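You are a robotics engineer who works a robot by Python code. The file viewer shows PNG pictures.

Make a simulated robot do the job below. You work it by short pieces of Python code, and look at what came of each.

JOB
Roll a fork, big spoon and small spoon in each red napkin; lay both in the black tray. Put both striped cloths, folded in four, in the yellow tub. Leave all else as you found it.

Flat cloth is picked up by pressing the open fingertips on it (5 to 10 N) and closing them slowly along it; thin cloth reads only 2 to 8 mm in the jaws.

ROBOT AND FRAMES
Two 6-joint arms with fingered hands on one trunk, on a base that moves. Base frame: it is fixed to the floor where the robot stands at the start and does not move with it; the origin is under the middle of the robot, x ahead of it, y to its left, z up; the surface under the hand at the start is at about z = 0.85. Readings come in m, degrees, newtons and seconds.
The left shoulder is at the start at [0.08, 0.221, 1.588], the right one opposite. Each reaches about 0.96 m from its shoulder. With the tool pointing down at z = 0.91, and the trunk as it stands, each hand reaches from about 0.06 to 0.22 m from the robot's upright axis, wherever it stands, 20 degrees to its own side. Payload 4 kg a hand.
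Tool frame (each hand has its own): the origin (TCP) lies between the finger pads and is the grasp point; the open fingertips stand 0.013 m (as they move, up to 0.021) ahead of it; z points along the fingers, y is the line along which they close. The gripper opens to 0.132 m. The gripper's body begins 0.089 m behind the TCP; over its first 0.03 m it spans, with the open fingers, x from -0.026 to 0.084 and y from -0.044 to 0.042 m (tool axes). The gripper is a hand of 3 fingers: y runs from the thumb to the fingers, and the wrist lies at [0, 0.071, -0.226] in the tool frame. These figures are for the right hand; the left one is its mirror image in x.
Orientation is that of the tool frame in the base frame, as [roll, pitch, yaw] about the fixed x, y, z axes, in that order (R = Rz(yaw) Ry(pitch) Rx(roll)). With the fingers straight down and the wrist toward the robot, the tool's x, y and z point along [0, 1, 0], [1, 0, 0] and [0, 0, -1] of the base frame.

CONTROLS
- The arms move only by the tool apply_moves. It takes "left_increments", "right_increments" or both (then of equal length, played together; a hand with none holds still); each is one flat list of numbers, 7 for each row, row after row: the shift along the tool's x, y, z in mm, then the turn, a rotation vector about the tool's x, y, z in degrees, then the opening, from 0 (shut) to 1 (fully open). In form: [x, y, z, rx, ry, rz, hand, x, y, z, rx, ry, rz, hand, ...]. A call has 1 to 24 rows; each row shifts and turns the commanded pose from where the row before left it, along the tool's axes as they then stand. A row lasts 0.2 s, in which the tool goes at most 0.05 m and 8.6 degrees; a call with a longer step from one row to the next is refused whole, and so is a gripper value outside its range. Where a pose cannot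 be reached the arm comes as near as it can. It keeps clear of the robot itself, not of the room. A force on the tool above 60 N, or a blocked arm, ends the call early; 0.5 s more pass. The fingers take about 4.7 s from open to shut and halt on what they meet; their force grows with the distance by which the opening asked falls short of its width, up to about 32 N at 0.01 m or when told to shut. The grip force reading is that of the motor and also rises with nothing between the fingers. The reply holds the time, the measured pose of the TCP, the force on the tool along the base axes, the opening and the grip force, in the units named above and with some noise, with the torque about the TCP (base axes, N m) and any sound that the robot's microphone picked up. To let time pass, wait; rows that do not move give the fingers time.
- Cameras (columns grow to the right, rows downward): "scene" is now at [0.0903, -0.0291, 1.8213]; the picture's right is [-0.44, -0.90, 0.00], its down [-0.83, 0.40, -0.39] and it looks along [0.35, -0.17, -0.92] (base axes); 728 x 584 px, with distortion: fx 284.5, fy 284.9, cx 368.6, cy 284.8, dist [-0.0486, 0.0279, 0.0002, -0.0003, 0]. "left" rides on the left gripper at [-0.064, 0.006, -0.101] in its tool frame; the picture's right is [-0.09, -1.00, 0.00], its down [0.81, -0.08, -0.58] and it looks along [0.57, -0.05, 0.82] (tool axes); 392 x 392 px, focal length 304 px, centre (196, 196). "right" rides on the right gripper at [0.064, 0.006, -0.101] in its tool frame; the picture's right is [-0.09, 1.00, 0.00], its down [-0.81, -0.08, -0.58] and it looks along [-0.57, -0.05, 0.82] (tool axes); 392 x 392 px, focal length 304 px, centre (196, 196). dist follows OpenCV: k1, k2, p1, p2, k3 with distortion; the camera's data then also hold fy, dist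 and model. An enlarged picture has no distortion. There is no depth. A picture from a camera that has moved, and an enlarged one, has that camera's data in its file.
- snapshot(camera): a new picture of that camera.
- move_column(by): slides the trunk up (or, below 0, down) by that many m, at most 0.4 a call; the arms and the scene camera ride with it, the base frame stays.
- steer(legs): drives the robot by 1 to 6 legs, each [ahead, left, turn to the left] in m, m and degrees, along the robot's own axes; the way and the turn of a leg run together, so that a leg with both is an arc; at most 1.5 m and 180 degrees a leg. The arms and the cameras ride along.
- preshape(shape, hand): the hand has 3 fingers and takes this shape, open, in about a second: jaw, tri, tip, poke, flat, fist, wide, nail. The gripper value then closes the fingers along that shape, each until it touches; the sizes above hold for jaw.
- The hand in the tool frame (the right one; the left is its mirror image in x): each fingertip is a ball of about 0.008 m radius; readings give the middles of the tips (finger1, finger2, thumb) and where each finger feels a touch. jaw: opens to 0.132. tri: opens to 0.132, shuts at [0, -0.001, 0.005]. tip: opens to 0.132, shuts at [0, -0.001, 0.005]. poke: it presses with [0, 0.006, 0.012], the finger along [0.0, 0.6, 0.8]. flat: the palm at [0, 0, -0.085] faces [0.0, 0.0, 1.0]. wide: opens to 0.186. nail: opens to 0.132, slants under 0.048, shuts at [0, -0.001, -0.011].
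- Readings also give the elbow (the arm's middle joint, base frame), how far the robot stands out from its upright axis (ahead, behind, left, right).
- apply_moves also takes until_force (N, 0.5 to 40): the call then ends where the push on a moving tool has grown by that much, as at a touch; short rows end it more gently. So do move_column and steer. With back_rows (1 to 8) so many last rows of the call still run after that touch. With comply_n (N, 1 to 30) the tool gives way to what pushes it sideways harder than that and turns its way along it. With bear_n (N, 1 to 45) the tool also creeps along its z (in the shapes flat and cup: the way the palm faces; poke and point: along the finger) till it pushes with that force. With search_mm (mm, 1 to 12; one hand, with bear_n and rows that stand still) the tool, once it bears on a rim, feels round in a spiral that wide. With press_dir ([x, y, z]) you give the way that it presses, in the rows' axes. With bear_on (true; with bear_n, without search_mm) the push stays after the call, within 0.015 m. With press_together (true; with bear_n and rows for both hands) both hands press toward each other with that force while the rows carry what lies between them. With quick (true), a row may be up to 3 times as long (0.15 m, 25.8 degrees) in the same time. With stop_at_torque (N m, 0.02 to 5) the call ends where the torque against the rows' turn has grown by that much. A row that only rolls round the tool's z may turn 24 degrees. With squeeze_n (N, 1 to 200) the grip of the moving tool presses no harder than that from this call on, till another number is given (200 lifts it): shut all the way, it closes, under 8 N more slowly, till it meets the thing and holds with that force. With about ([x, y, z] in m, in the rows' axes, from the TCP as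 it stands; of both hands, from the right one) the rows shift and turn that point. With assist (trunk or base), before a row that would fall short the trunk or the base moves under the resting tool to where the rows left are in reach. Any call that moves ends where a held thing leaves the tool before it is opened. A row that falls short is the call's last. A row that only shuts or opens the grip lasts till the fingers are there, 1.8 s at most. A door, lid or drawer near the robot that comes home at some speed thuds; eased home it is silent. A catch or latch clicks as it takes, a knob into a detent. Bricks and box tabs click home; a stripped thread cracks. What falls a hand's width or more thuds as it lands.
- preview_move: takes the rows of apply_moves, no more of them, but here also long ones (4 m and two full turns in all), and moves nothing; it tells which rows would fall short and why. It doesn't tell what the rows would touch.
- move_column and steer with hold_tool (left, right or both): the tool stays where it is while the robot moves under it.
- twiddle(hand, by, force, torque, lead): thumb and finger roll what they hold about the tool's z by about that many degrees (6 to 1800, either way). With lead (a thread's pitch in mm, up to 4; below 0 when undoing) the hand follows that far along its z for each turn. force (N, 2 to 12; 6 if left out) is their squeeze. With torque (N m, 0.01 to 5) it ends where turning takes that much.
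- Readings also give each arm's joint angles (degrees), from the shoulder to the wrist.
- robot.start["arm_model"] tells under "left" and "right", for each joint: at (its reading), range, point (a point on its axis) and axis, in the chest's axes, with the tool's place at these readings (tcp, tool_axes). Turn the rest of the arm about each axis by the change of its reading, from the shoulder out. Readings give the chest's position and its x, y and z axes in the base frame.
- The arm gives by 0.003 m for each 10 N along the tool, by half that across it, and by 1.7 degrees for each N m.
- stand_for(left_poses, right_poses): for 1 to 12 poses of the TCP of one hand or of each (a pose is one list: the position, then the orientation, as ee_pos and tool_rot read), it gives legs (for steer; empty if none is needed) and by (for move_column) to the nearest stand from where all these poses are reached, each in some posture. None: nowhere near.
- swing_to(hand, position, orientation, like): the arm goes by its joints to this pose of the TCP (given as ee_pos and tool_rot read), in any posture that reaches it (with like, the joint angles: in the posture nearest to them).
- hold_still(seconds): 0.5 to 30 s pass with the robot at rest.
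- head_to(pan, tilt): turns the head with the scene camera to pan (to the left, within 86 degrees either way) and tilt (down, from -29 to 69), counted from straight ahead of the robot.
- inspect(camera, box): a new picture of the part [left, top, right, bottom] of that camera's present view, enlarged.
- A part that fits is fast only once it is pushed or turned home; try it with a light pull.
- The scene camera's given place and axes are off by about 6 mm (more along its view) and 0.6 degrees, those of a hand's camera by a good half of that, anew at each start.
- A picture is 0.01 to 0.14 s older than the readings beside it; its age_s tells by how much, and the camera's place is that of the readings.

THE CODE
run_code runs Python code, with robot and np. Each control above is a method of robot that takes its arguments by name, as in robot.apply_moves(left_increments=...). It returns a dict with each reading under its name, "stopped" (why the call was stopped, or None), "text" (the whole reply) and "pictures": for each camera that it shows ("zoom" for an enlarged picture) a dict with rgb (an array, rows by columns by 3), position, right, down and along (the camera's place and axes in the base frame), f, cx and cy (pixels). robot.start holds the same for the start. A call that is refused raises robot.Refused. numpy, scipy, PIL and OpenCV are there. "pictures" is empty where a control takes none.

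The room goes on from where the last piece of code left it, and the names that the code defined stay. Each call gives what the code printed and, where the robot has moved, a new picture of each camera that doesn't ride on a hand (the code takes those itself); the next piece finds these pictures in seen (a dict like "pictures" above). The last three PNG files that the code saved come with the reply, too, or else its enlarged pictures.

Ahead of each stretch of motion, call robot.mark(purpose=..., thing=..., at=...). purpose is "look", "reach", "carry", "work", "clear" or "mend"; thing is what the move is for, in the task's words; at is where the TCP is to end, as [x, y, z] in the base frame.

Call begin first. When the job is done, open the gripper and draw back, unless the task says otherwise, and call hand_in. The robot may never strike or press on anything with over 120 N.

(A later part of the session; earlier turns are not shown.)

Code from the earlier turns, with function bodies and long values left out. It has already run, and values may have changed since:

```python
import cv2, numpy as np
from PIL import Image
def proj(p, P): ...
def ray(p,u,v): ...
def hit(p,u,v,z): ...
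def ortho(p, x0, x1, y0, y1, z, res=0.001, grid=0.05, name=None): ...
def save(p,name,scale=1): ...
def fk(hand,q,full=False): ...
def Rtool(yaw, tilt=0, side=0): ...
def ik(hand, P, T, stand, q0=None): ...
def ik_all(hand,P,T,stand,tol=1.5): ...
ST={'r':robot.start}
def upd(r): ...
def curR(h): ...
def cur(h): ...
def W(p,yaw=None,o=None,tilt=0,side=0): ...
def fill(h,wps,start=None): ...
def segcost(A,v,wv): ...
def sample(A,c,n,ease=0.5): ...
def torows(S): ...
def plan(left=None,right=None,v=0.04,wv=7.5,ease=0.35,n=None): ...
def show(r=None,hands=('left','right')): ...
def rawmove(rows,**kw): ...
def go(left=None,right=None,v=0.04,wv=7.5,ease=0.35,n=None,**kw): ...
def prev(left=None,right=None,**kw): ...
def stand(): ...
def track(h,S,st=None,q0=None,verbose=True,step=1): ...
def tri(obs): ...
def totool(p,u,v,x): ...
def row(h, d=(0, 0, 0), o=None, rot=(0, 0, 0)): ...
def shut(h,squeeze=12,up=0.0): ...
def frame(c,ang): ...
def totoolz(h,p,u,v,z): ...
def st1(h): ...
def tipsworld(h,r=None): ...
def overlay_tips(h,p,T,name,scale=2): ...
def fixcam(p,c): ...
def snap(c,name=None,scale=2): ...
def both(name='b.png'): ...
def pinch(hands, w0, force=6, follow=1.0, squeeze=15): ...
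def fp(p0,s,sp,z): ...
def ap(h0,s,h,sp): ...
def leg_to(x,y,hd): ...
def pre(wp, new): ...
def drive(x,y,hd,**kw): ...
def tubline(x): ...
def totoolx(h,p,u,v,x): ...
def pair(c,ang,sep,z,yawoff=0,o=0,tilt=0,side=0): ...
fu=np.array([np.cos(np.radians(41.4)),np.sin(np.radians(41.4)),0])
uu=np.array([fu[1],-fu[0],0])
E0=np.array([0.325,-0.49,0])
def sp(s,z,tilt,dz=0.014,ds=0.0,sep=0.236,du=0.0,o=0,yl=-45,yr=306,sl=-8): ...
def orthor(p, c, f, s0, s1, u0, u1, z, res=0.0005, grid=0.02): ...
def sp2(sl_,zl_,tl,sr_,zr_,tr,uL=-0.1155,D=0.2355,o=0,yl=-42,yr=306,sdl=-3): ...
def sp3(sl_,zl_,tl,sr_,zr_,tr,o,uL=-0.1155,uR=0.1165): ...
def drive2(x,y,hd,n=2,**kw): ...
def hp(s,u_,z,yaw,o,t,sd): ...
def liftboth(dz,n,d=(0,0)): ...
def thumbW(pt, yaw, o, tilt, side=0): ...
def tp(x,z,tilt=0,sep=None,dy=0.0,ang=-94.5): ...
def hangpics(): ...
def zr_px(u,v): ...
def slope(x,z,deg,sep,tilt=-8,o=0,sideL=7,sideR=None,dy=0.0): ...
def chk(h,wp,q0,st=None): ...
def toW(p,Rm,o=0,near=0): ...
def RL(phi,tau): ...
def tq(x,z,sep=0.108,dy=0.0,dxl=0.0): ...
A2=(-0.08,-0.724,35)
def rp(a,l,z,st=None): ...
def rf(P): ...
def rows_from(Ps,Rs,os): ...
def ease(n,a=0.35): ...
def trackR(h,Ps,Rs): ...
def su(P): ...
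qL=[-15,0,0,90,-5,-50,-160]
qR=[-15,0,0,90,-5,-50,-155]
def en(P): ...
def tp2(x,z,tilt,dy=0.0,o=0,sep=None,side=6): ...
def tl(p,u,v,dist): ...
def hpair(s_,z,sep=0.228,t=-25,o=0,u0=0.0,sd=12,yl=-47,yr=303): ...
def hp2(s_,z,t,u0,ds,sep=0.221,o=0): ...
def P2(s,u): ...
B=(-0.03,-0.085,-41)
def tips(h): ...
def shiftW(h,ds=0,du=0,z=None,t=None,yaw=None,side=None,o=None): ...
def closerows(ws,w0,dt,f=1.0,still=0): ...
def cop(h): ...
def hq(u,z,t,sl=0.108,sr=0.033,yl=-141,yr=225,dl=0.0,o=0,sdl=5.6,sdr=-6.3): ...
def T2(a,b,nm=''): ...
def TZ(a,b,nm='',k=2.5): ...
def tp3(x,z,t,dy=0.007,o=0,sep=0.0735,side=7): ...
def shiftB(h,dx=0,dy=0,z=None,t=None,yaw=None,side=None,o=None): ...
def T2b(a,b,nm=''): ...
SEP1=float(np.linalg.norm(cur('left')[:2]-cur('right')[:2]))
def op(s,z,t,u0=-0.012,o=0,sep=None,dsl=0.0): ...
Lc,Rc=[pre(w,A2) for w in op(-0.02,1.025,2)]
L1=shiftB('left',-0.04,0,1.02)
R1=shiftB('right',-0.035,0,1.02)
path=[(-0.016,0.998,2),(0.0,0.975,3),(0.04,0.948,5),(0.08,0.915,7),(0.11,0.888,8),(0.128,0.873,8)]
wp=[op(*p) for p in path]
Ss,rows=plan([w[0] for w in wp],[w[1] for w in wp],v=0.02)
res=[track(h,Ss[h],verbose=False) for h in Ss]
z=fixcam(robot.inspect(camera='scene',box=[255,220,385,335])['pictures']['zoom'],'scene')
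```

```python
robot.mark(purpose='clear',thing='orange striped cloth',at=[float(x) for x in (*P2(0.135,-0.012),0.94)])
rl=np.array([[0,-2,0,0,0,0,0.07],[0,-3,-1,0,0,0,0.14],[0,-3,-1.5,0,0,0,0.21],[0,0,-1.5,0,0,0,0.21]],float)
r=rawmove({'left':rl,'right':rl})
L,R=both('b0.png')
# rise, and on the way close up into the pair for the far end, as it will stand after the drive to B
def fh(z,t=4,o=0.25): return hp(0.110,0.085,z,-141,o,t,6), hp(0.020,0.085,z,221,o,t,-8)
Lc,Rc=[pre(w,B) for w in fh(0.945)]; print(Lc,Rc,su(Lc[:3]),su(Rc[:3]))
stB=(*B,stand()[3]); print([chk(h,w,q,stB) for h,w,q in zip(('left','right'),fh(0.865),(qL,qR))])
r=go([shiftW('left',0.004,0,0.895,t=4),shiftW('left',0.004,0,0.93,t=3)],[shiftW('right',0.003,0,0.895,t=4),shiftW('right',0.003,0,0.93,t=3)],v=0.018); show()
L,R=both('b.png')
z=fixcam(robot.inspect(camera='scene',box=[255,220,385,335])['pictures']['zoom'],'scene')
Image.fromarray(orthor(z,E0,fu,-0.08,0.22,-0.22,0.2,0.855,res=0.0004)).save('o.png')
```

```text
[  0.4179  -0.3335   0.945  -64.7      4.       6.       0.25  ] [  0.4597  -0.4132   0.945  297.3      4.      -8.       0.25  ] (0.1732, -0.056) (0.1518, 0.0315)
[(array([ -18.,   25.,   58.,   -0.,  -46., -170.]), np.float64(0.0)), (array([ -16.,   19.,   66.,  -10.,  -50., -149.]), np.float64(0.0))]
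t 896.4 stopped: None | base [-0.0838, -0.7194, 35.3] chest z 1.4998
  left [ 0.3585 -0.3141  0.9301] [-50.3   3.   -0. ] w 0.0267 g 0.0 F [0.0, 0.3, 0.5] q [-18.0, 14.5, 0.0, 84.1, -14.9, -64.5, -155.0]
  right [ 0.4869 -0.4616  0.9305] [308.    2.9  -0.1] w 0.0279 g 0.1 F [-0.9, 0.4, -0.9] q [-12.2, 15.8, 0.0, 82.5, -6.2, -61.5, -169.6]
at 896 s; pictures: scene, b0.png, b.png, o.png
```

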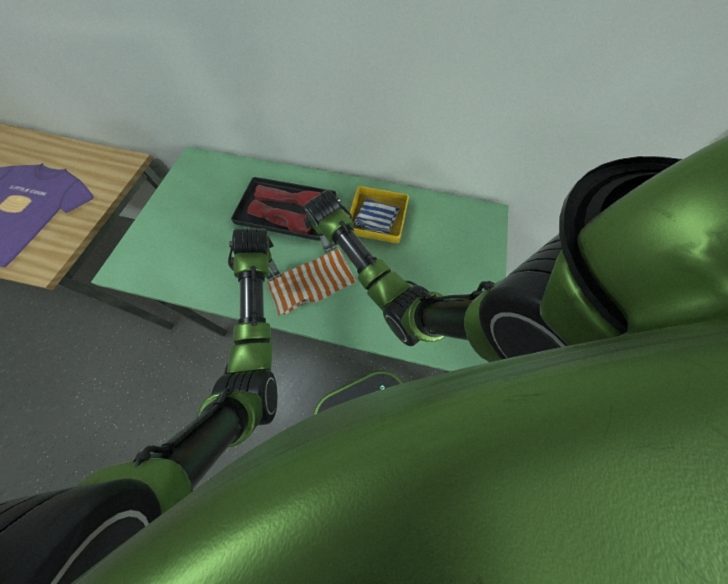

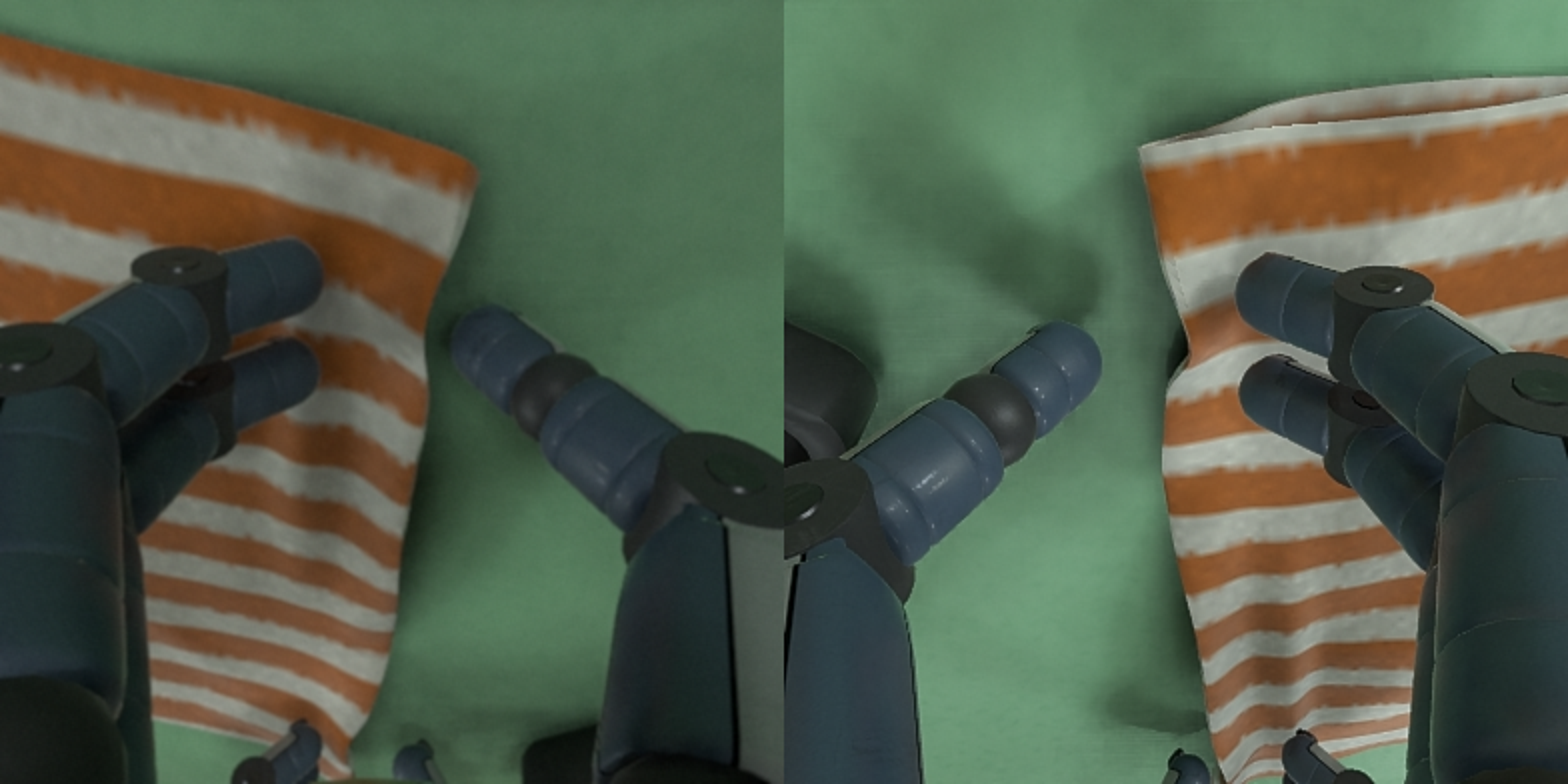

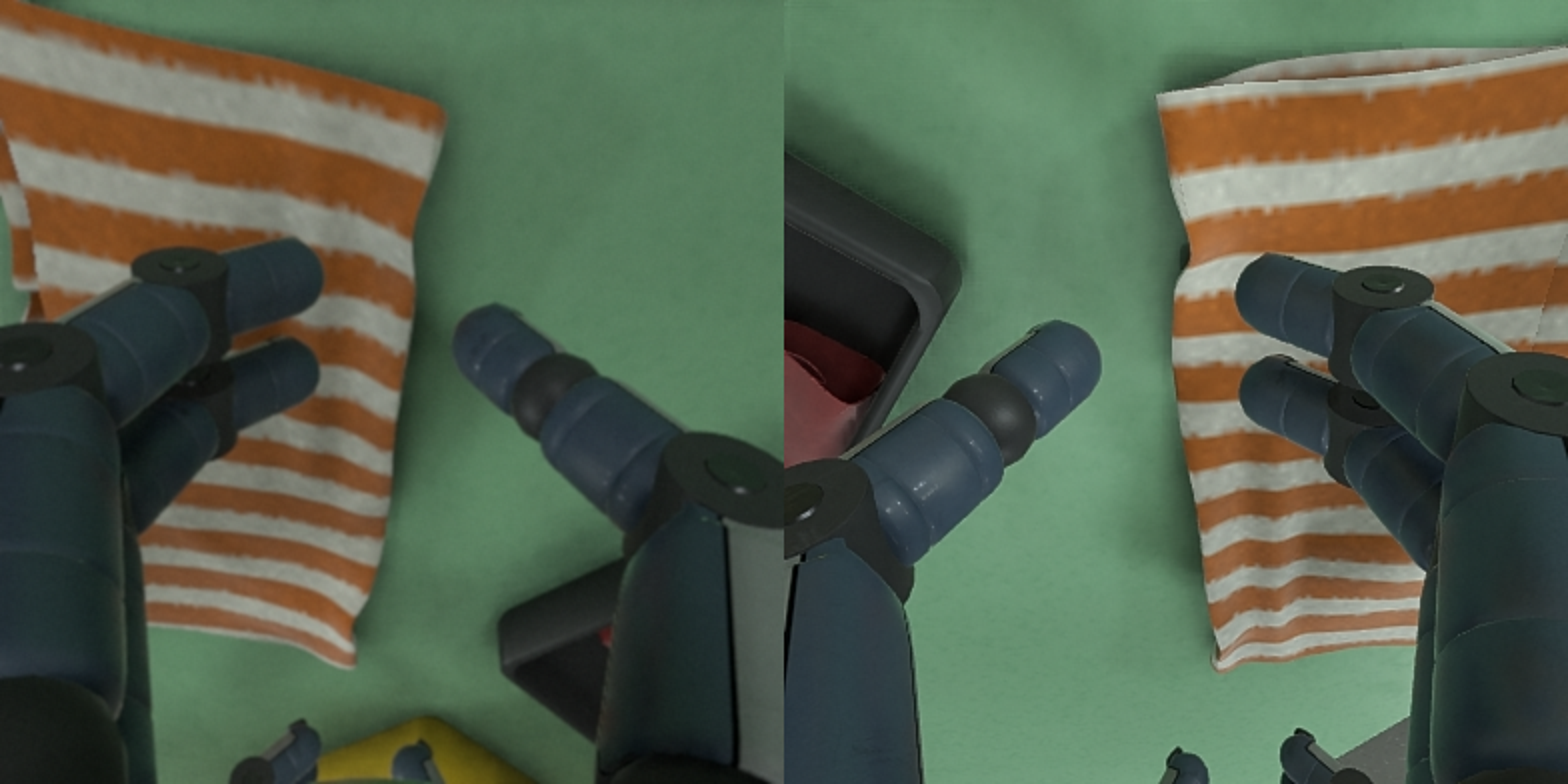

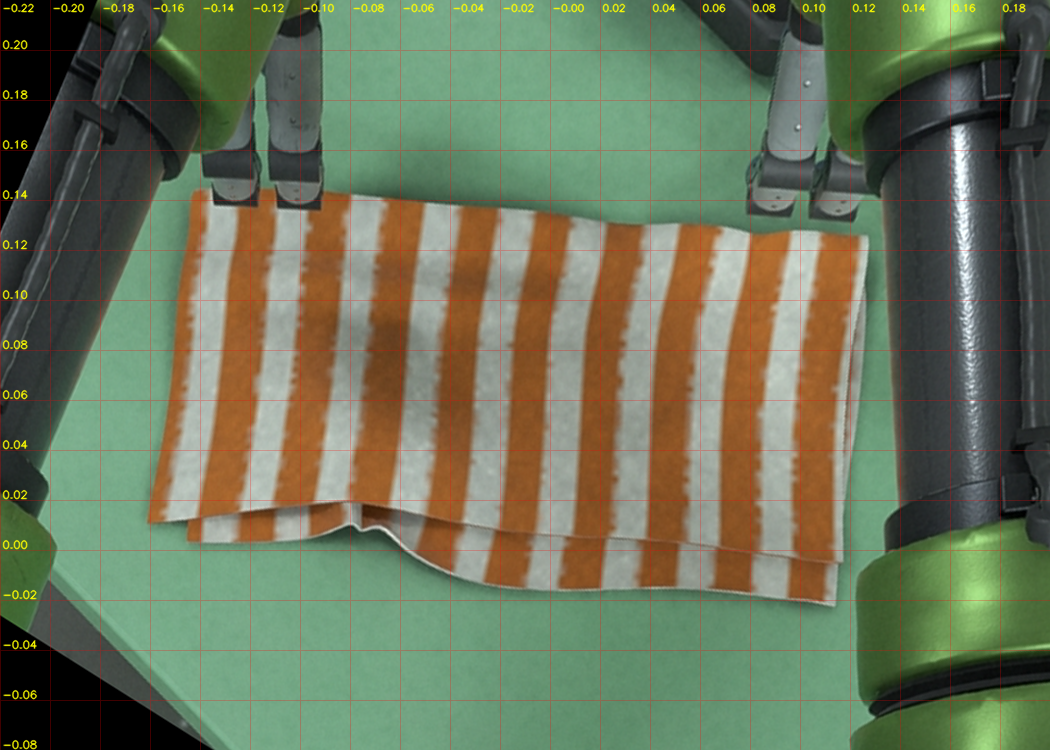

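```python
print(su(hit(R,(1157-784)/2,95/2,0.858)),su(hit(L,355/2,667/2,0.858)))
stB=(*B,stand()[3])
Lh=hp(0.120,0.108,0.935,-106,0.2,4,6); Rh=hp(0.0,0.09,0.94,228,0.3,6,-15)
for w in (Lh,hp(0.124,0.112,0.864,-106,0.2,9,6)): print(chk('left',w,qL,stB))
for w in (Rh,hp(0.03,0.11,0.875,228,0.3,18,-25)): print(chk('right',w,qR,stB))
Lc,Rc=pre(Lh,B),pre(Rh,B)
Ss,rows=plan([Lc],[Rc],v=0.03); print(len(rows['left']),[track(h,Ss[h],verbose=False)[0] for h in Ss])
pv=robot.preview_move(left_increments=rows['left'].ravel().tolist(),right_increments=rows['right'].ravel().tolist()); print(pv['text'][:200])
```

```text
(0.1352, 0.1228) (0.1342, 0.1243)
(array([ -20.,   27.,   66.,  -24.,  -65., -128.]), np.float64(0.0))
(array([ -18.,   34.,   43.,  -22.,  -52., -124.]), np.float64(0.0))
(array([  -9.,   18.,   79.,    6.,  -61., -165.]), np.float64(0.0))
(array([  -7.,   34.,   42.,   20.,  -51., -169.]), np.float64(0.0))
4 [np.float64(2.4317881567551186e-11), np.float64(5.428903303632321e-12)]
every row is in reach
left fingertips at the last pose, as now bent (base frame): [[0.413, -0.328, 0.93], [0.434, -0.339, 0.933], [0.445, -0.295, 0.929]]
right fingertips at the last pose, as now bent
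at 896 s; pictures: scene
```

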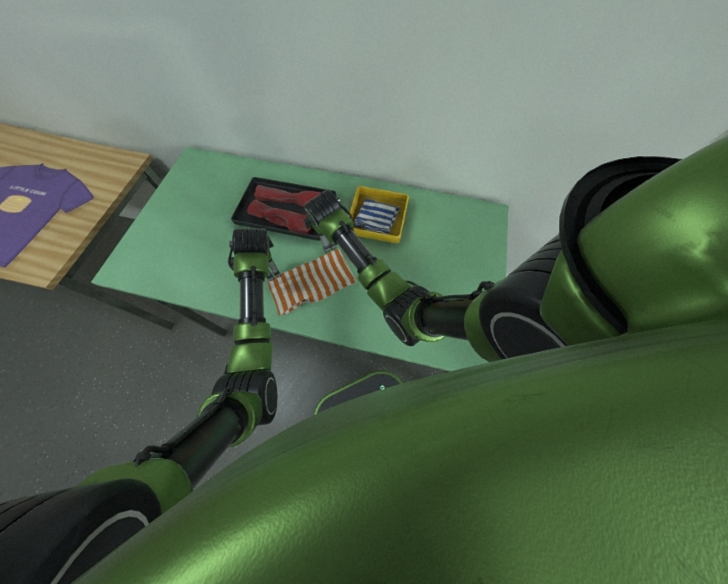

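```python
Lc[2]=Rc[2]=0.948
robot.mark(purpose='reach',thing='orange striped cloth',at=[float(x) for x in (*P2(0.124,0.112),0.865)])
r=go([Lc],[Rc],v=0.03)
r=drive2(*B)
L,R=both('b.png')
z=fixcam(robot.inspect(camera='scene',box=[255,235,355,335])['pictures']['zoom'],'scene')
Image.fromarray(orthor(z,E0,uu,-0.2,0.18,-0.2,0.06,0.855,res=0.0004)).save('o.png')
```

```text
t 902.0 stopped: None | base [-0.0239, -0.087, -41.0] chest z 1.4998
  left [ 0.4958 -0.4888  0.9473] [-105.5    4.2    5.8] w 0.0267 g 0.0 F [0.4, 0.2, 0.7] q [-20.1, 26.6, 0.0, 69.3, -23.1, -67.4, -128.6]
  right [ 0.3948 -0.555   0.9477] [228.5   5.9 -15.1] w 0.0391 g 0.0 F [-1.5, 0.3, -0.3] q [-9.5, 18.2, 0.0, 81.2, 6.2, -63.1, -164.8]
at 902 s; pictures: scene, b.png, o.png
```

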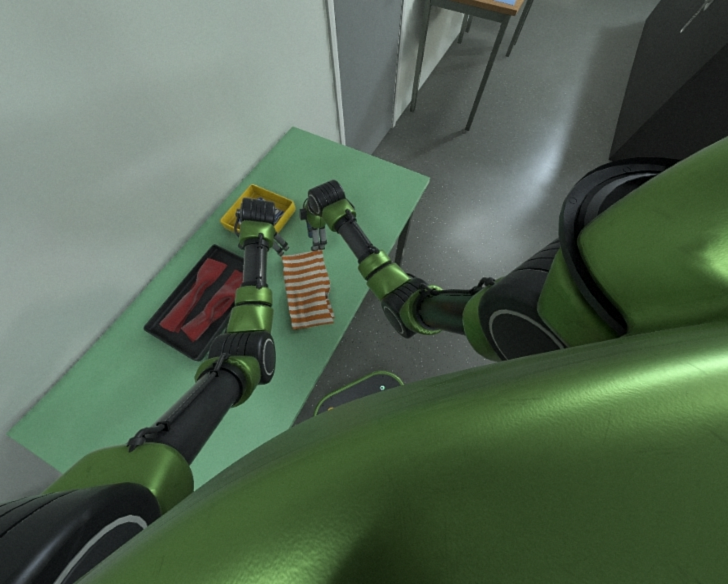

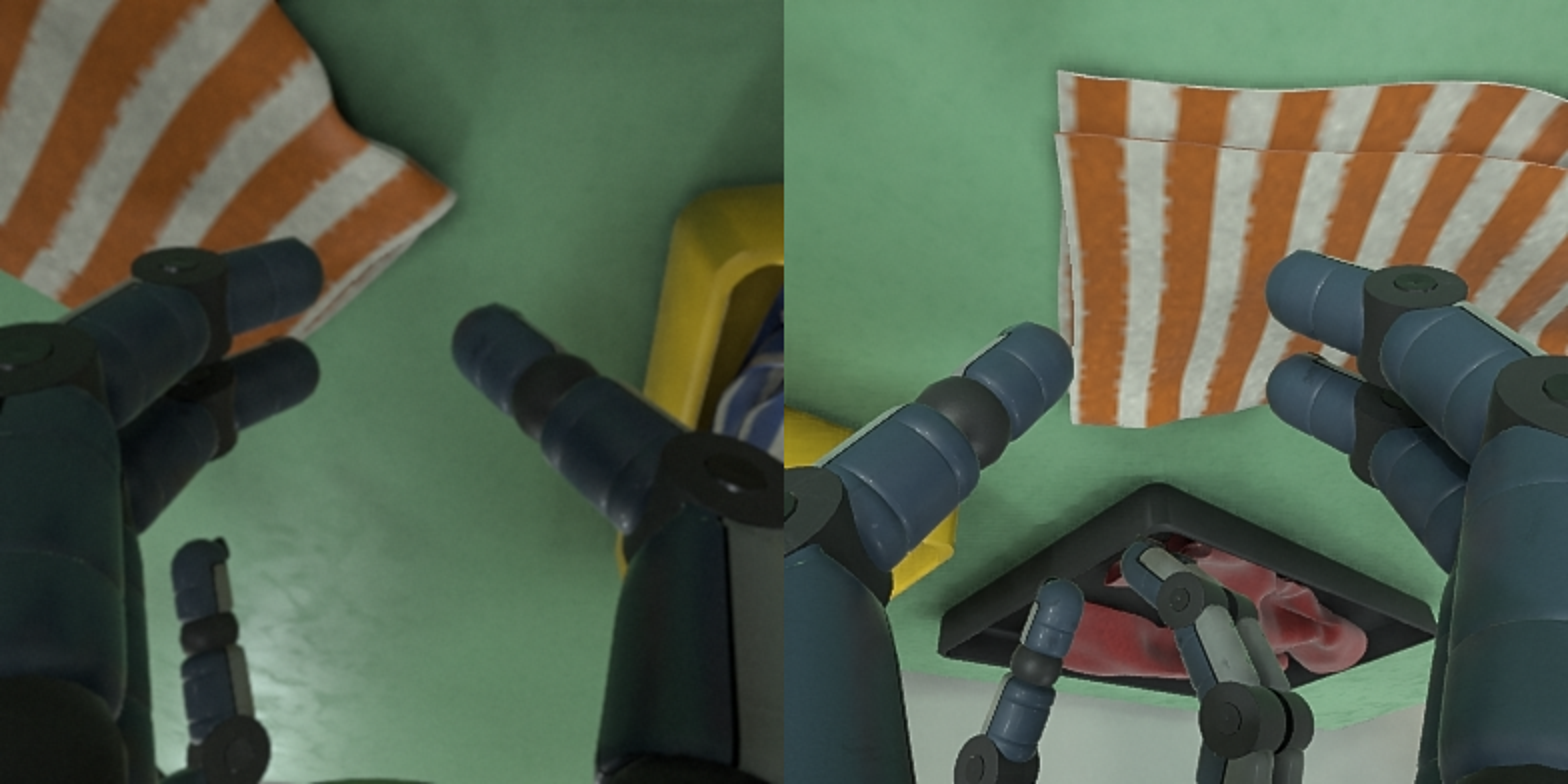

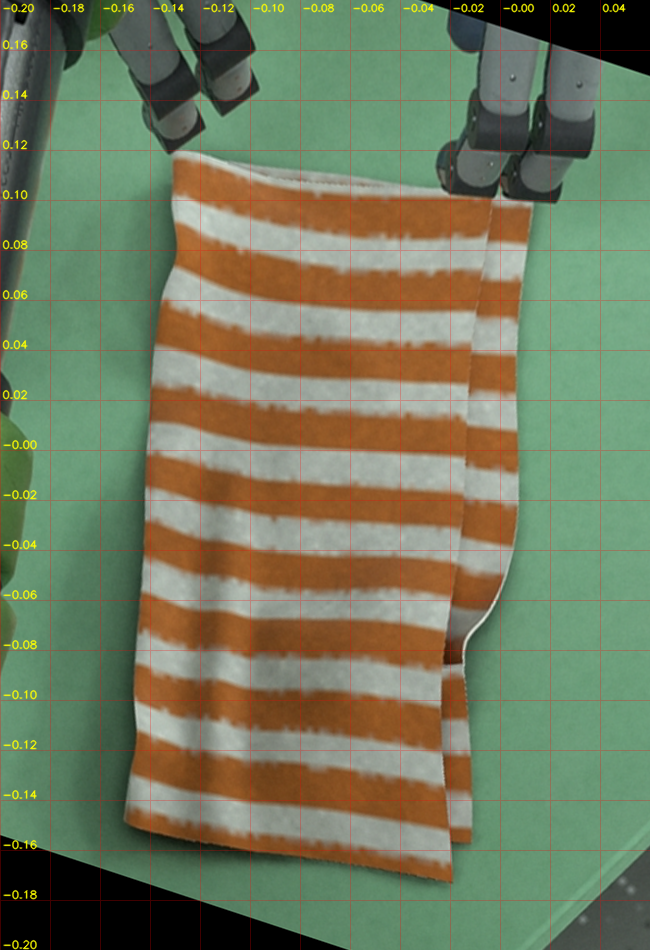

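```python
T2((456,197),(1072,424),'crease corner'); T2((405,155),(1148,427),'crease 0.025'); T2((362,140),(1180,418),'crease 0.04')
print('open corners',su(hit(R,(1058-784)/2,70/2,0.852)),su(hit(R,(1055-784)/2,134/2,0.854)))
zl=fixcam(robot.inspect(camera='left',box=[140,30,260,180])['pictures']['zoom'],'left'); zr=fixcam(robot.inspect(camera='right',box=[110,130,230,250])['pictures']['zoom'],'right')
Image.fromarray(np.hstack([zl['rgb'],zr['rgb']])).resize((1568,784),Image.BICUBIC).save('z2.png')
```

```text
crease corner (0.1343, 0.124) 0.8632 [array([0.1, 0.1]), array([ 0.1, -0. ])]
crease 0.025 (0.1352, 0.097) 0.869 [array([-9.1, -5.9]), array([-6.6,  1.9])]
crease 0.04 (0.1302, 0.0842) 0.869 [array([-11.2,  -6.7]), array([-7.9,  1.8])]
open corners (-0.0083, 0.1142) (0.0086, 0.1169)
at 902 s; pictures: z2.png
```

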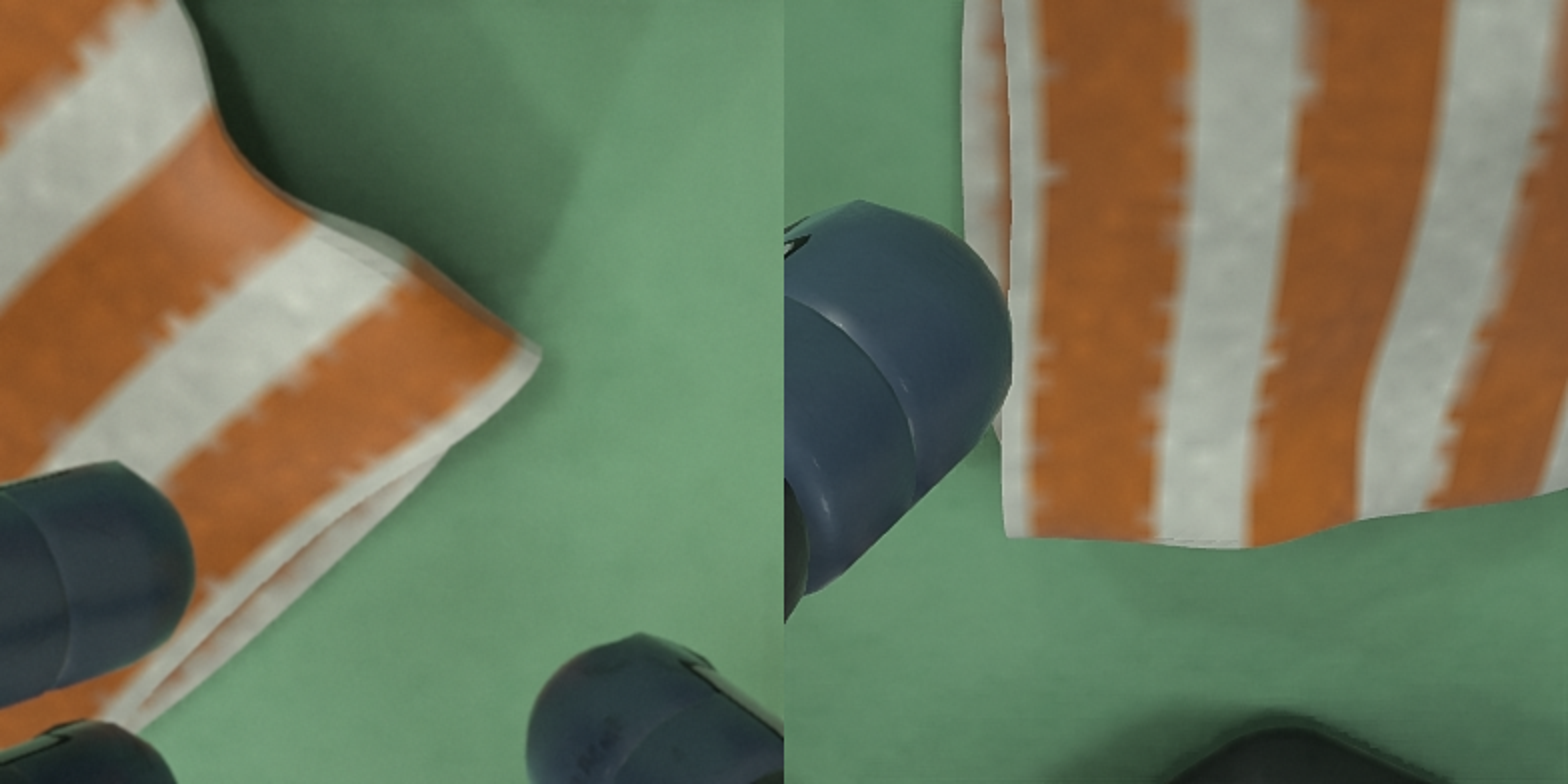

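```python
w0=0.023; o0=w0/0.132
Lp=thumbW((*P2(0.1385,0.1325),0.8625),-106,o0,6,4); print(chk('left',Lp,ST['r']['left_joint angles']))
Lm=Lp.copy(); Lm[2]+=0.02
r=go(left=[Lm,Lp],v=0.022)
robot.mark(purpose='work',thing='orange striped cloth',at=[float(x) for x in (*P2(0.12,0.10),0.92)])
L,R=both('b0.png')
rows=closerows([0.019,0.015,0.011,0.007,0.003,0.0],w0,[1,1,1,0.7,0.3,0],f=0.9,still=2)+[[0]*7]*2
r=rawmove({'left':np.array(rows,float)},bear_n=4,squeeze_n=18); st1('left'); print([l for l in r['text'].split('\n') if 'reach' in l],su(cur('left')[:3]),cur('left'))
L,R=both('b.png')
```

```text
(array([ -20.,   32.,   46.,  -26.,  -54., -123.]), np.float64(0.0))
[0.4874, -0.4876, 0.865] w 0.0025 g 17.9 F [1.3, -0.3, 2.2] touch None tips [[-0.012, 0.0031, 0.0019], [0.0123, 0.0035, 0.003], [0.0005, -0.0016, -0.0003]]
[] (0.1234, 0.1056) [   0.4874   -0.4876    0.865  -106.0975    9.8756    4.0603    0.    ]
at 906 s; pictures: scene, b0.png, b.png
```

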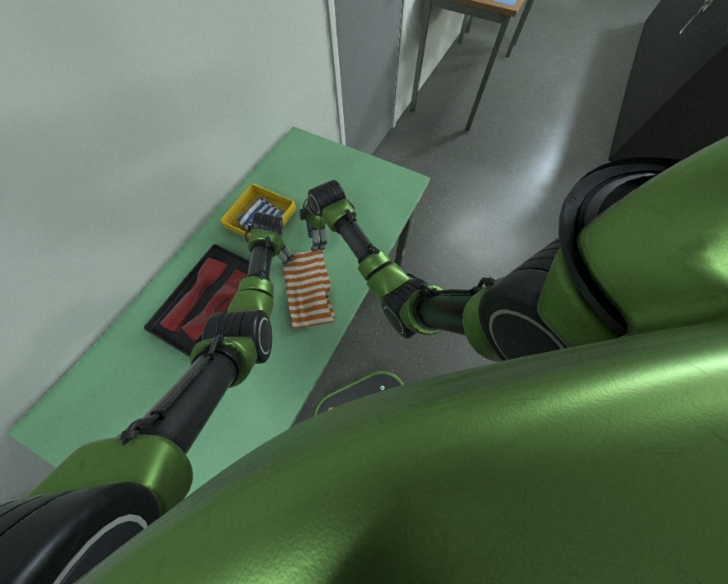

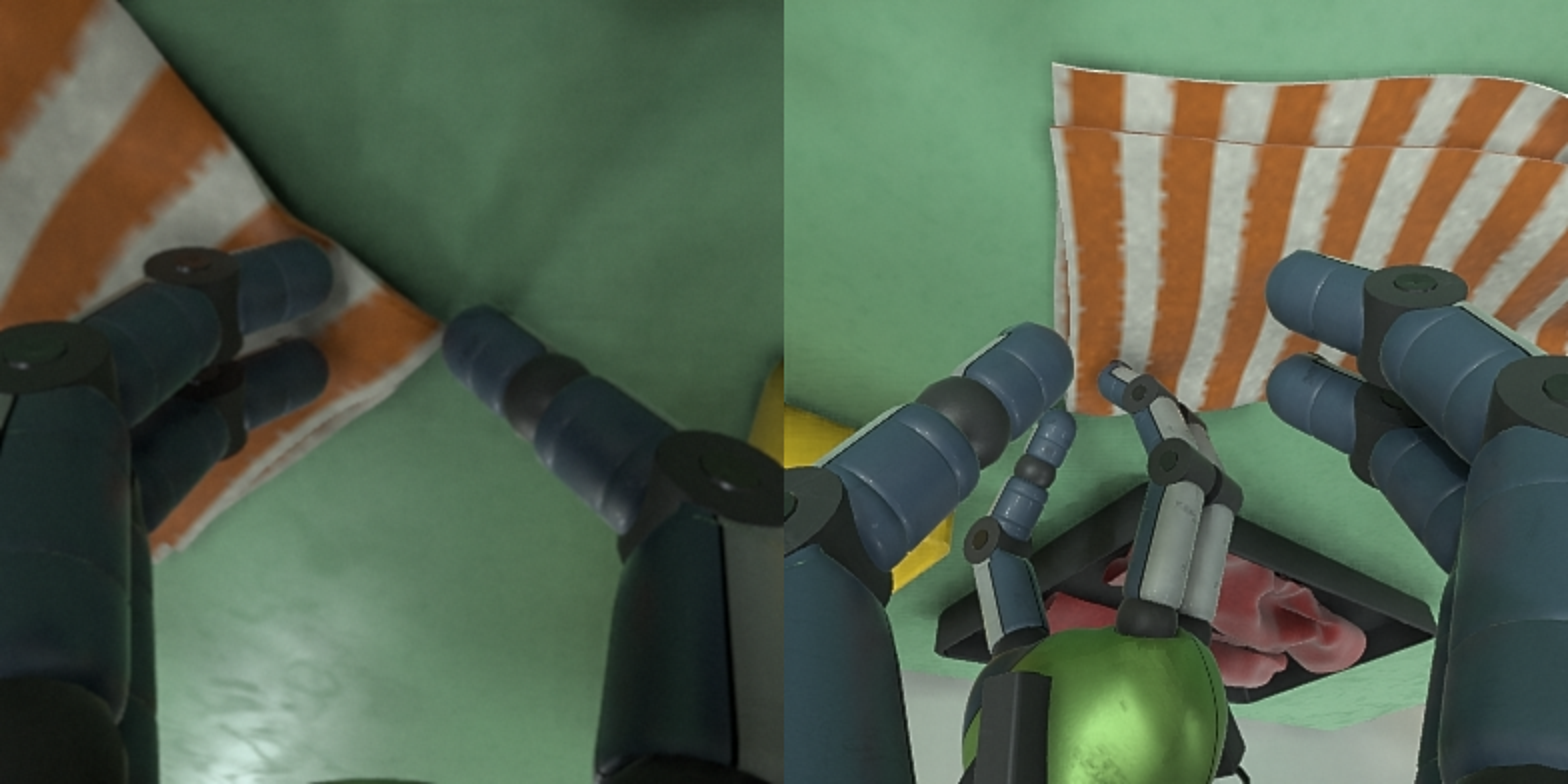

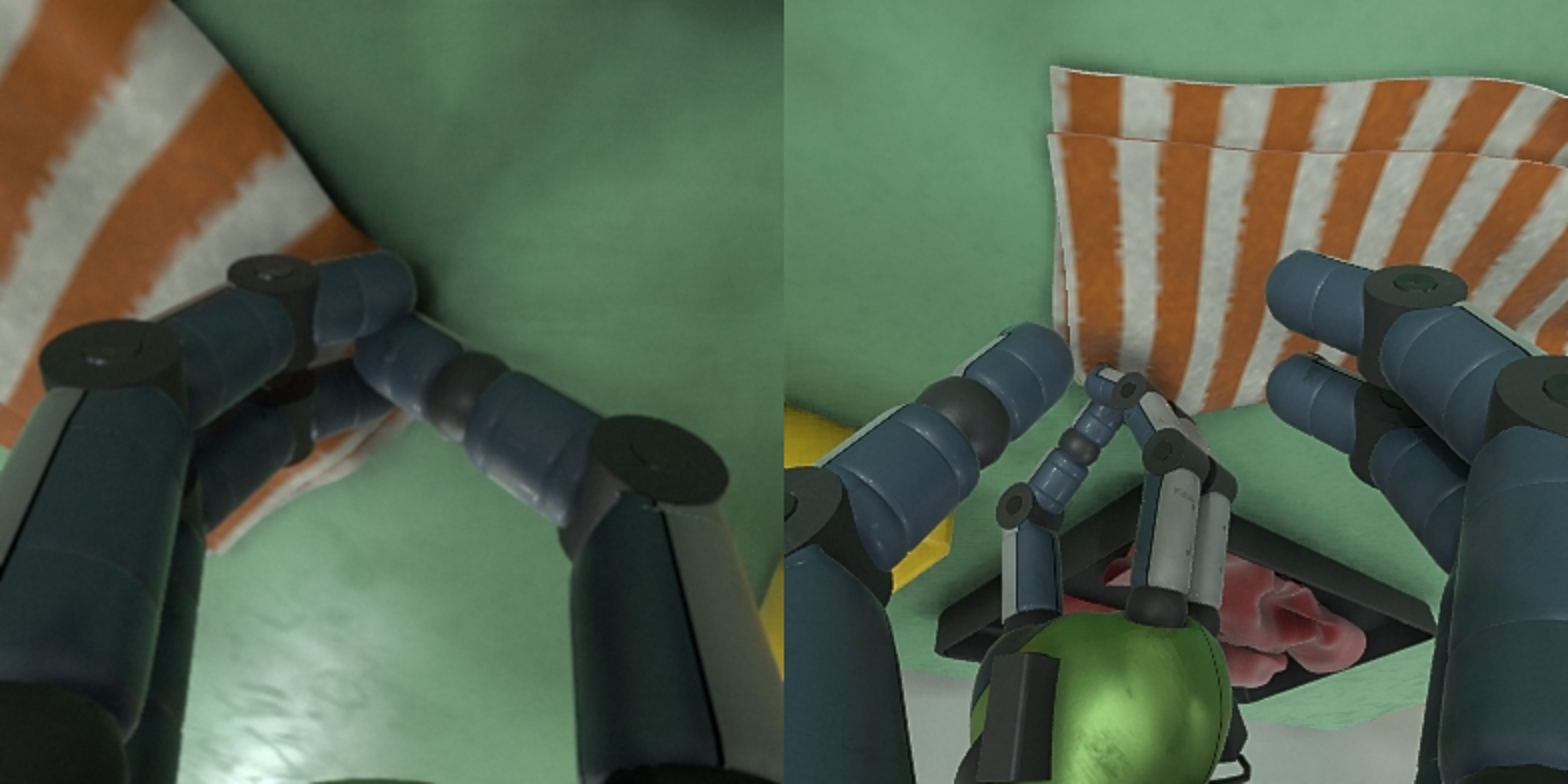

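```python
r=go(left=[shiftW('left',0,-0.002,0.89)],v=0.008); st1('left')
L,R=both('b.png')
zr=fixcam(robot.inspect(camera='right',box=[110,130,250,270])['pictures']['zoom'],'right'); save(zr,'zr.png',2)
```

```text
[0.4854, -0.4861, 0.8893] w 0.0019 g 17.7 F [0.7, 0.2, 0.1] touch None tips [[-0.0117, 0.003, 0.0024], [0.0123, 0.0035, 0.003], [0.0005, -0.0016, -0.0003]]
at 907 s; pictures: scene, b.png, zr.png
```

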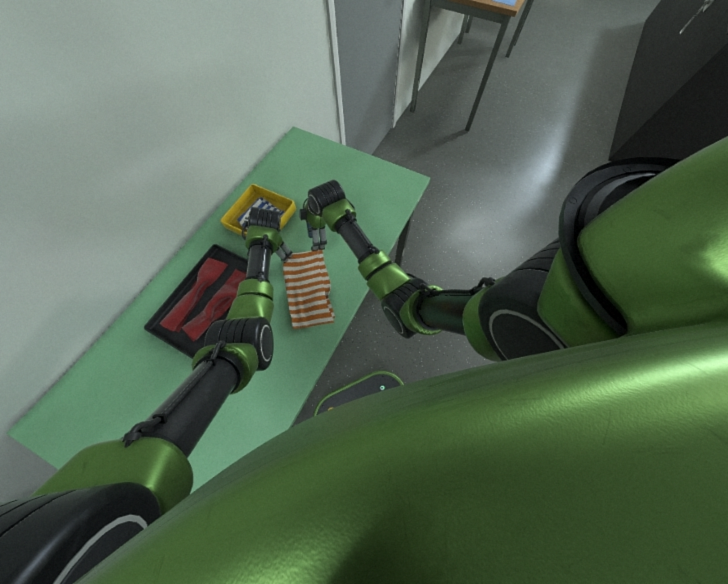

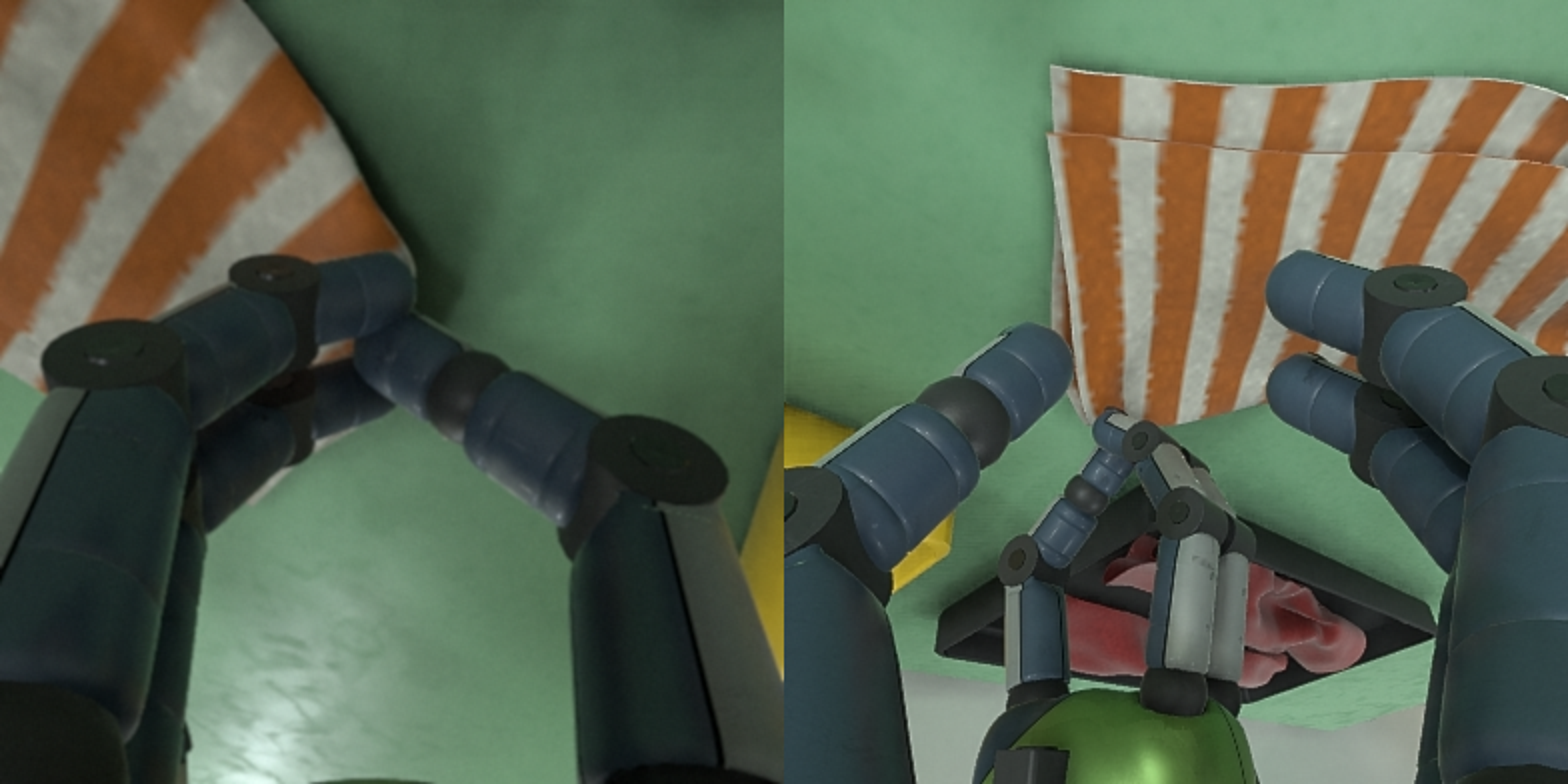

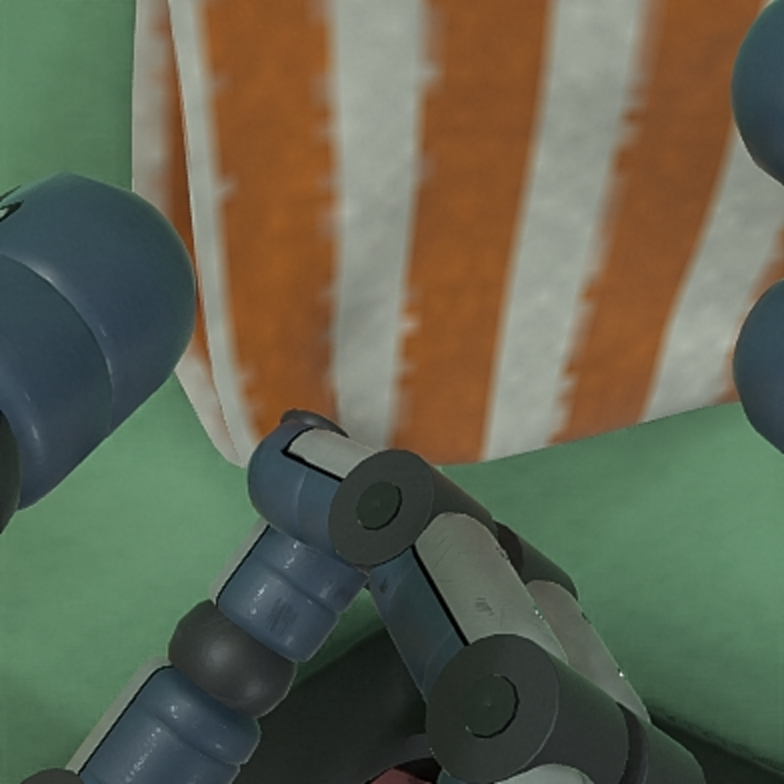

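```python
r=go(left=[shiftW('left',0.0,-0.008,0.925,t=5,yaw=-112,side=6)],v=0.008); st1('left')
L,R=both('b.png')
z=fixcam(robot.inspect(camera='scene',box=[265,225,345,295])['pictures']['zoom'],'scene'); save(z,'z.png',1.5)
```

```text
STOP: stopped in row 4 (left hand): the held thing left the tool; the commanded pose is now the measured one
[0.4821, -0.4824, 0.9118] w 0.0 g 8.7 F [0.8, -0.3, 0.5] touch None tips [[-0.0117, 0.0045, 0.0052], [0.0122, 0.004, 0.0042], [0.0, -0.005, 0.0029]]
at 908 s; pictures: scene, b.png, z.png
```

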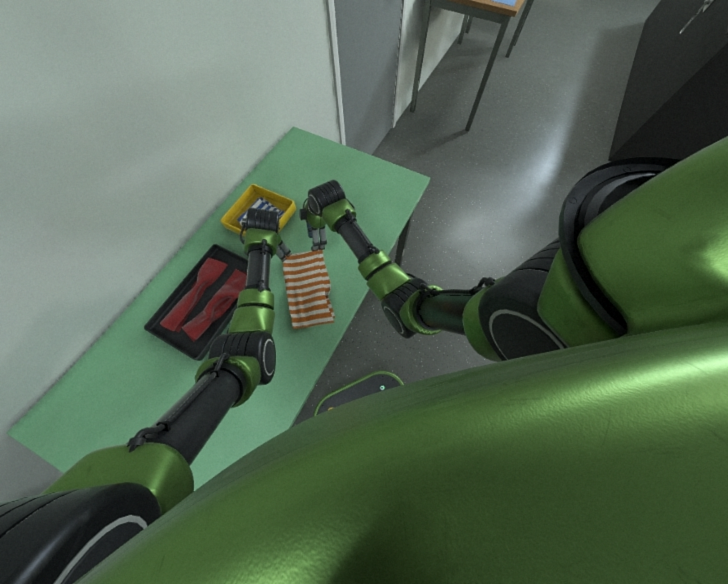

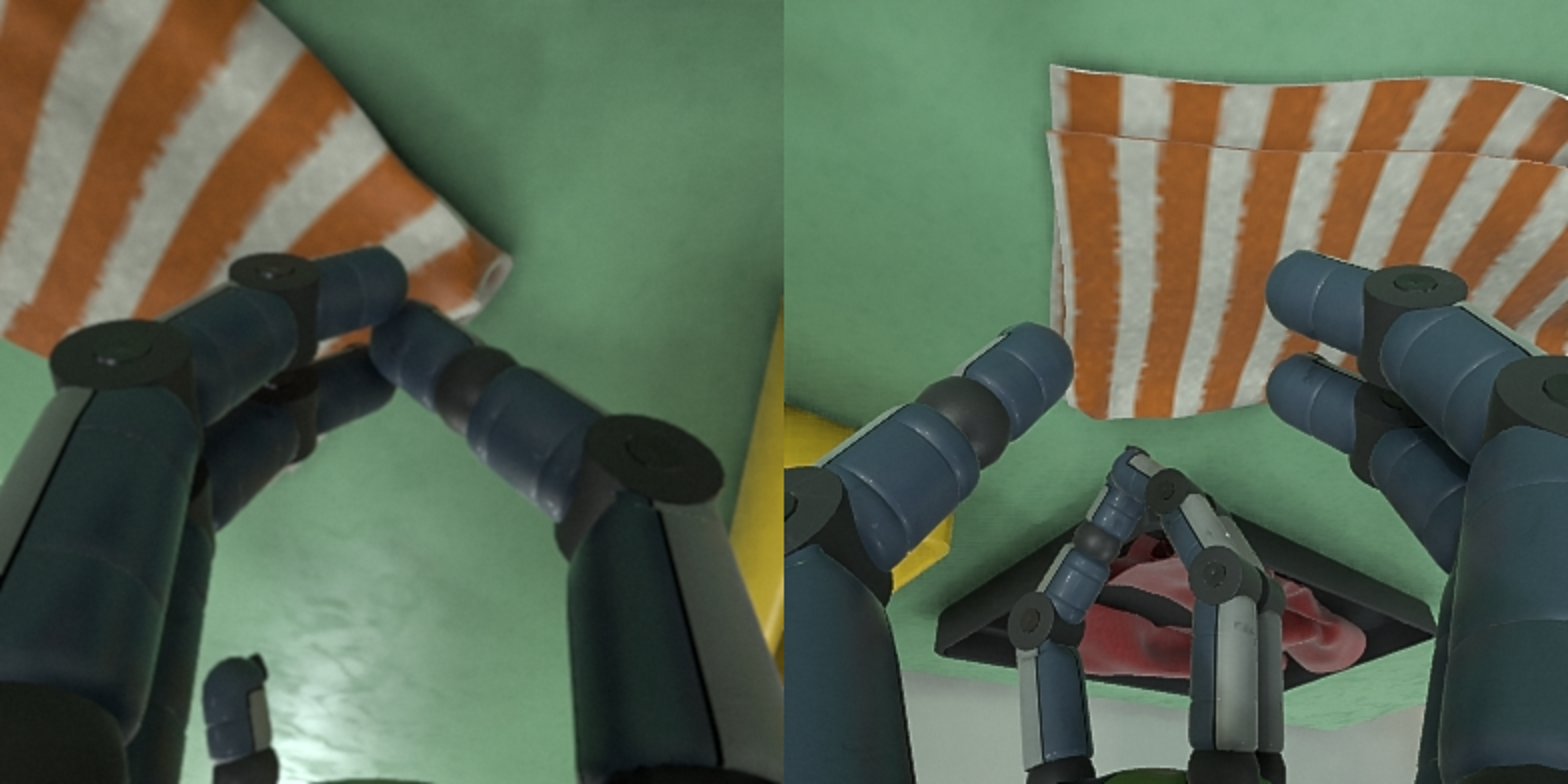

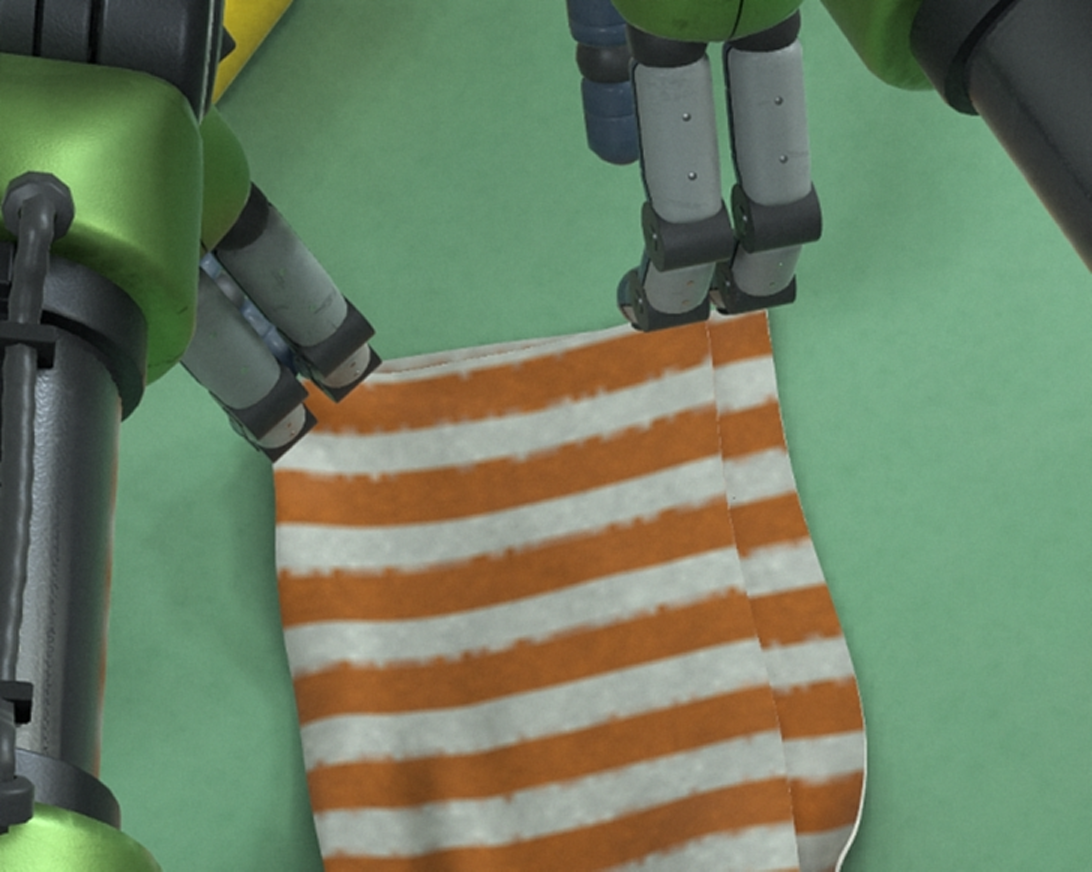

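```python
zl=fixcam(robot.inspect(camera='left',box=[170,70,290,190])['pictures']['zoom'],'left'); zr=fixcam(robot.inspect(camera='right',box=[125,160,215,250])['pictures']['zoom'],'right')
Image.fromarray(np.hstack([zl['rgb'],zr['rgb']])).resize((1568,784),Image.BICUBIC).save('z2.png')
T2((512,258),(1100,418),'corner a'); T2((480,305),(1072,405),'b'); T2((470,230),(1130,418),'c'); T2((440,200),(1150,418),'d');T2((388,153),(1180,417),'e')
```

```text
corner a (0.1345, 0.1149) 0.8649 [array([-8.3, -5. ]), array([-5.2,  2.2])]
b (0.12, 0.1215) 0.8665 [array([-0.6, -0.4]), array([-0.4,  0.2])]
c (0.1342, 0.1018) 0.8659 [array([-8.3, -4.7]), array([-5.1,  1.8])]
d (0.1356, 0.0922) 0.8651 [array([-7.1, -3.9]), array([-4.3,  1.2])]
e (0.1371, 0.0773) 0.8641 [array([-4.7, -2.5]), array([-2.7,  0.5])]
at 908 s; pictures: z2.png
```

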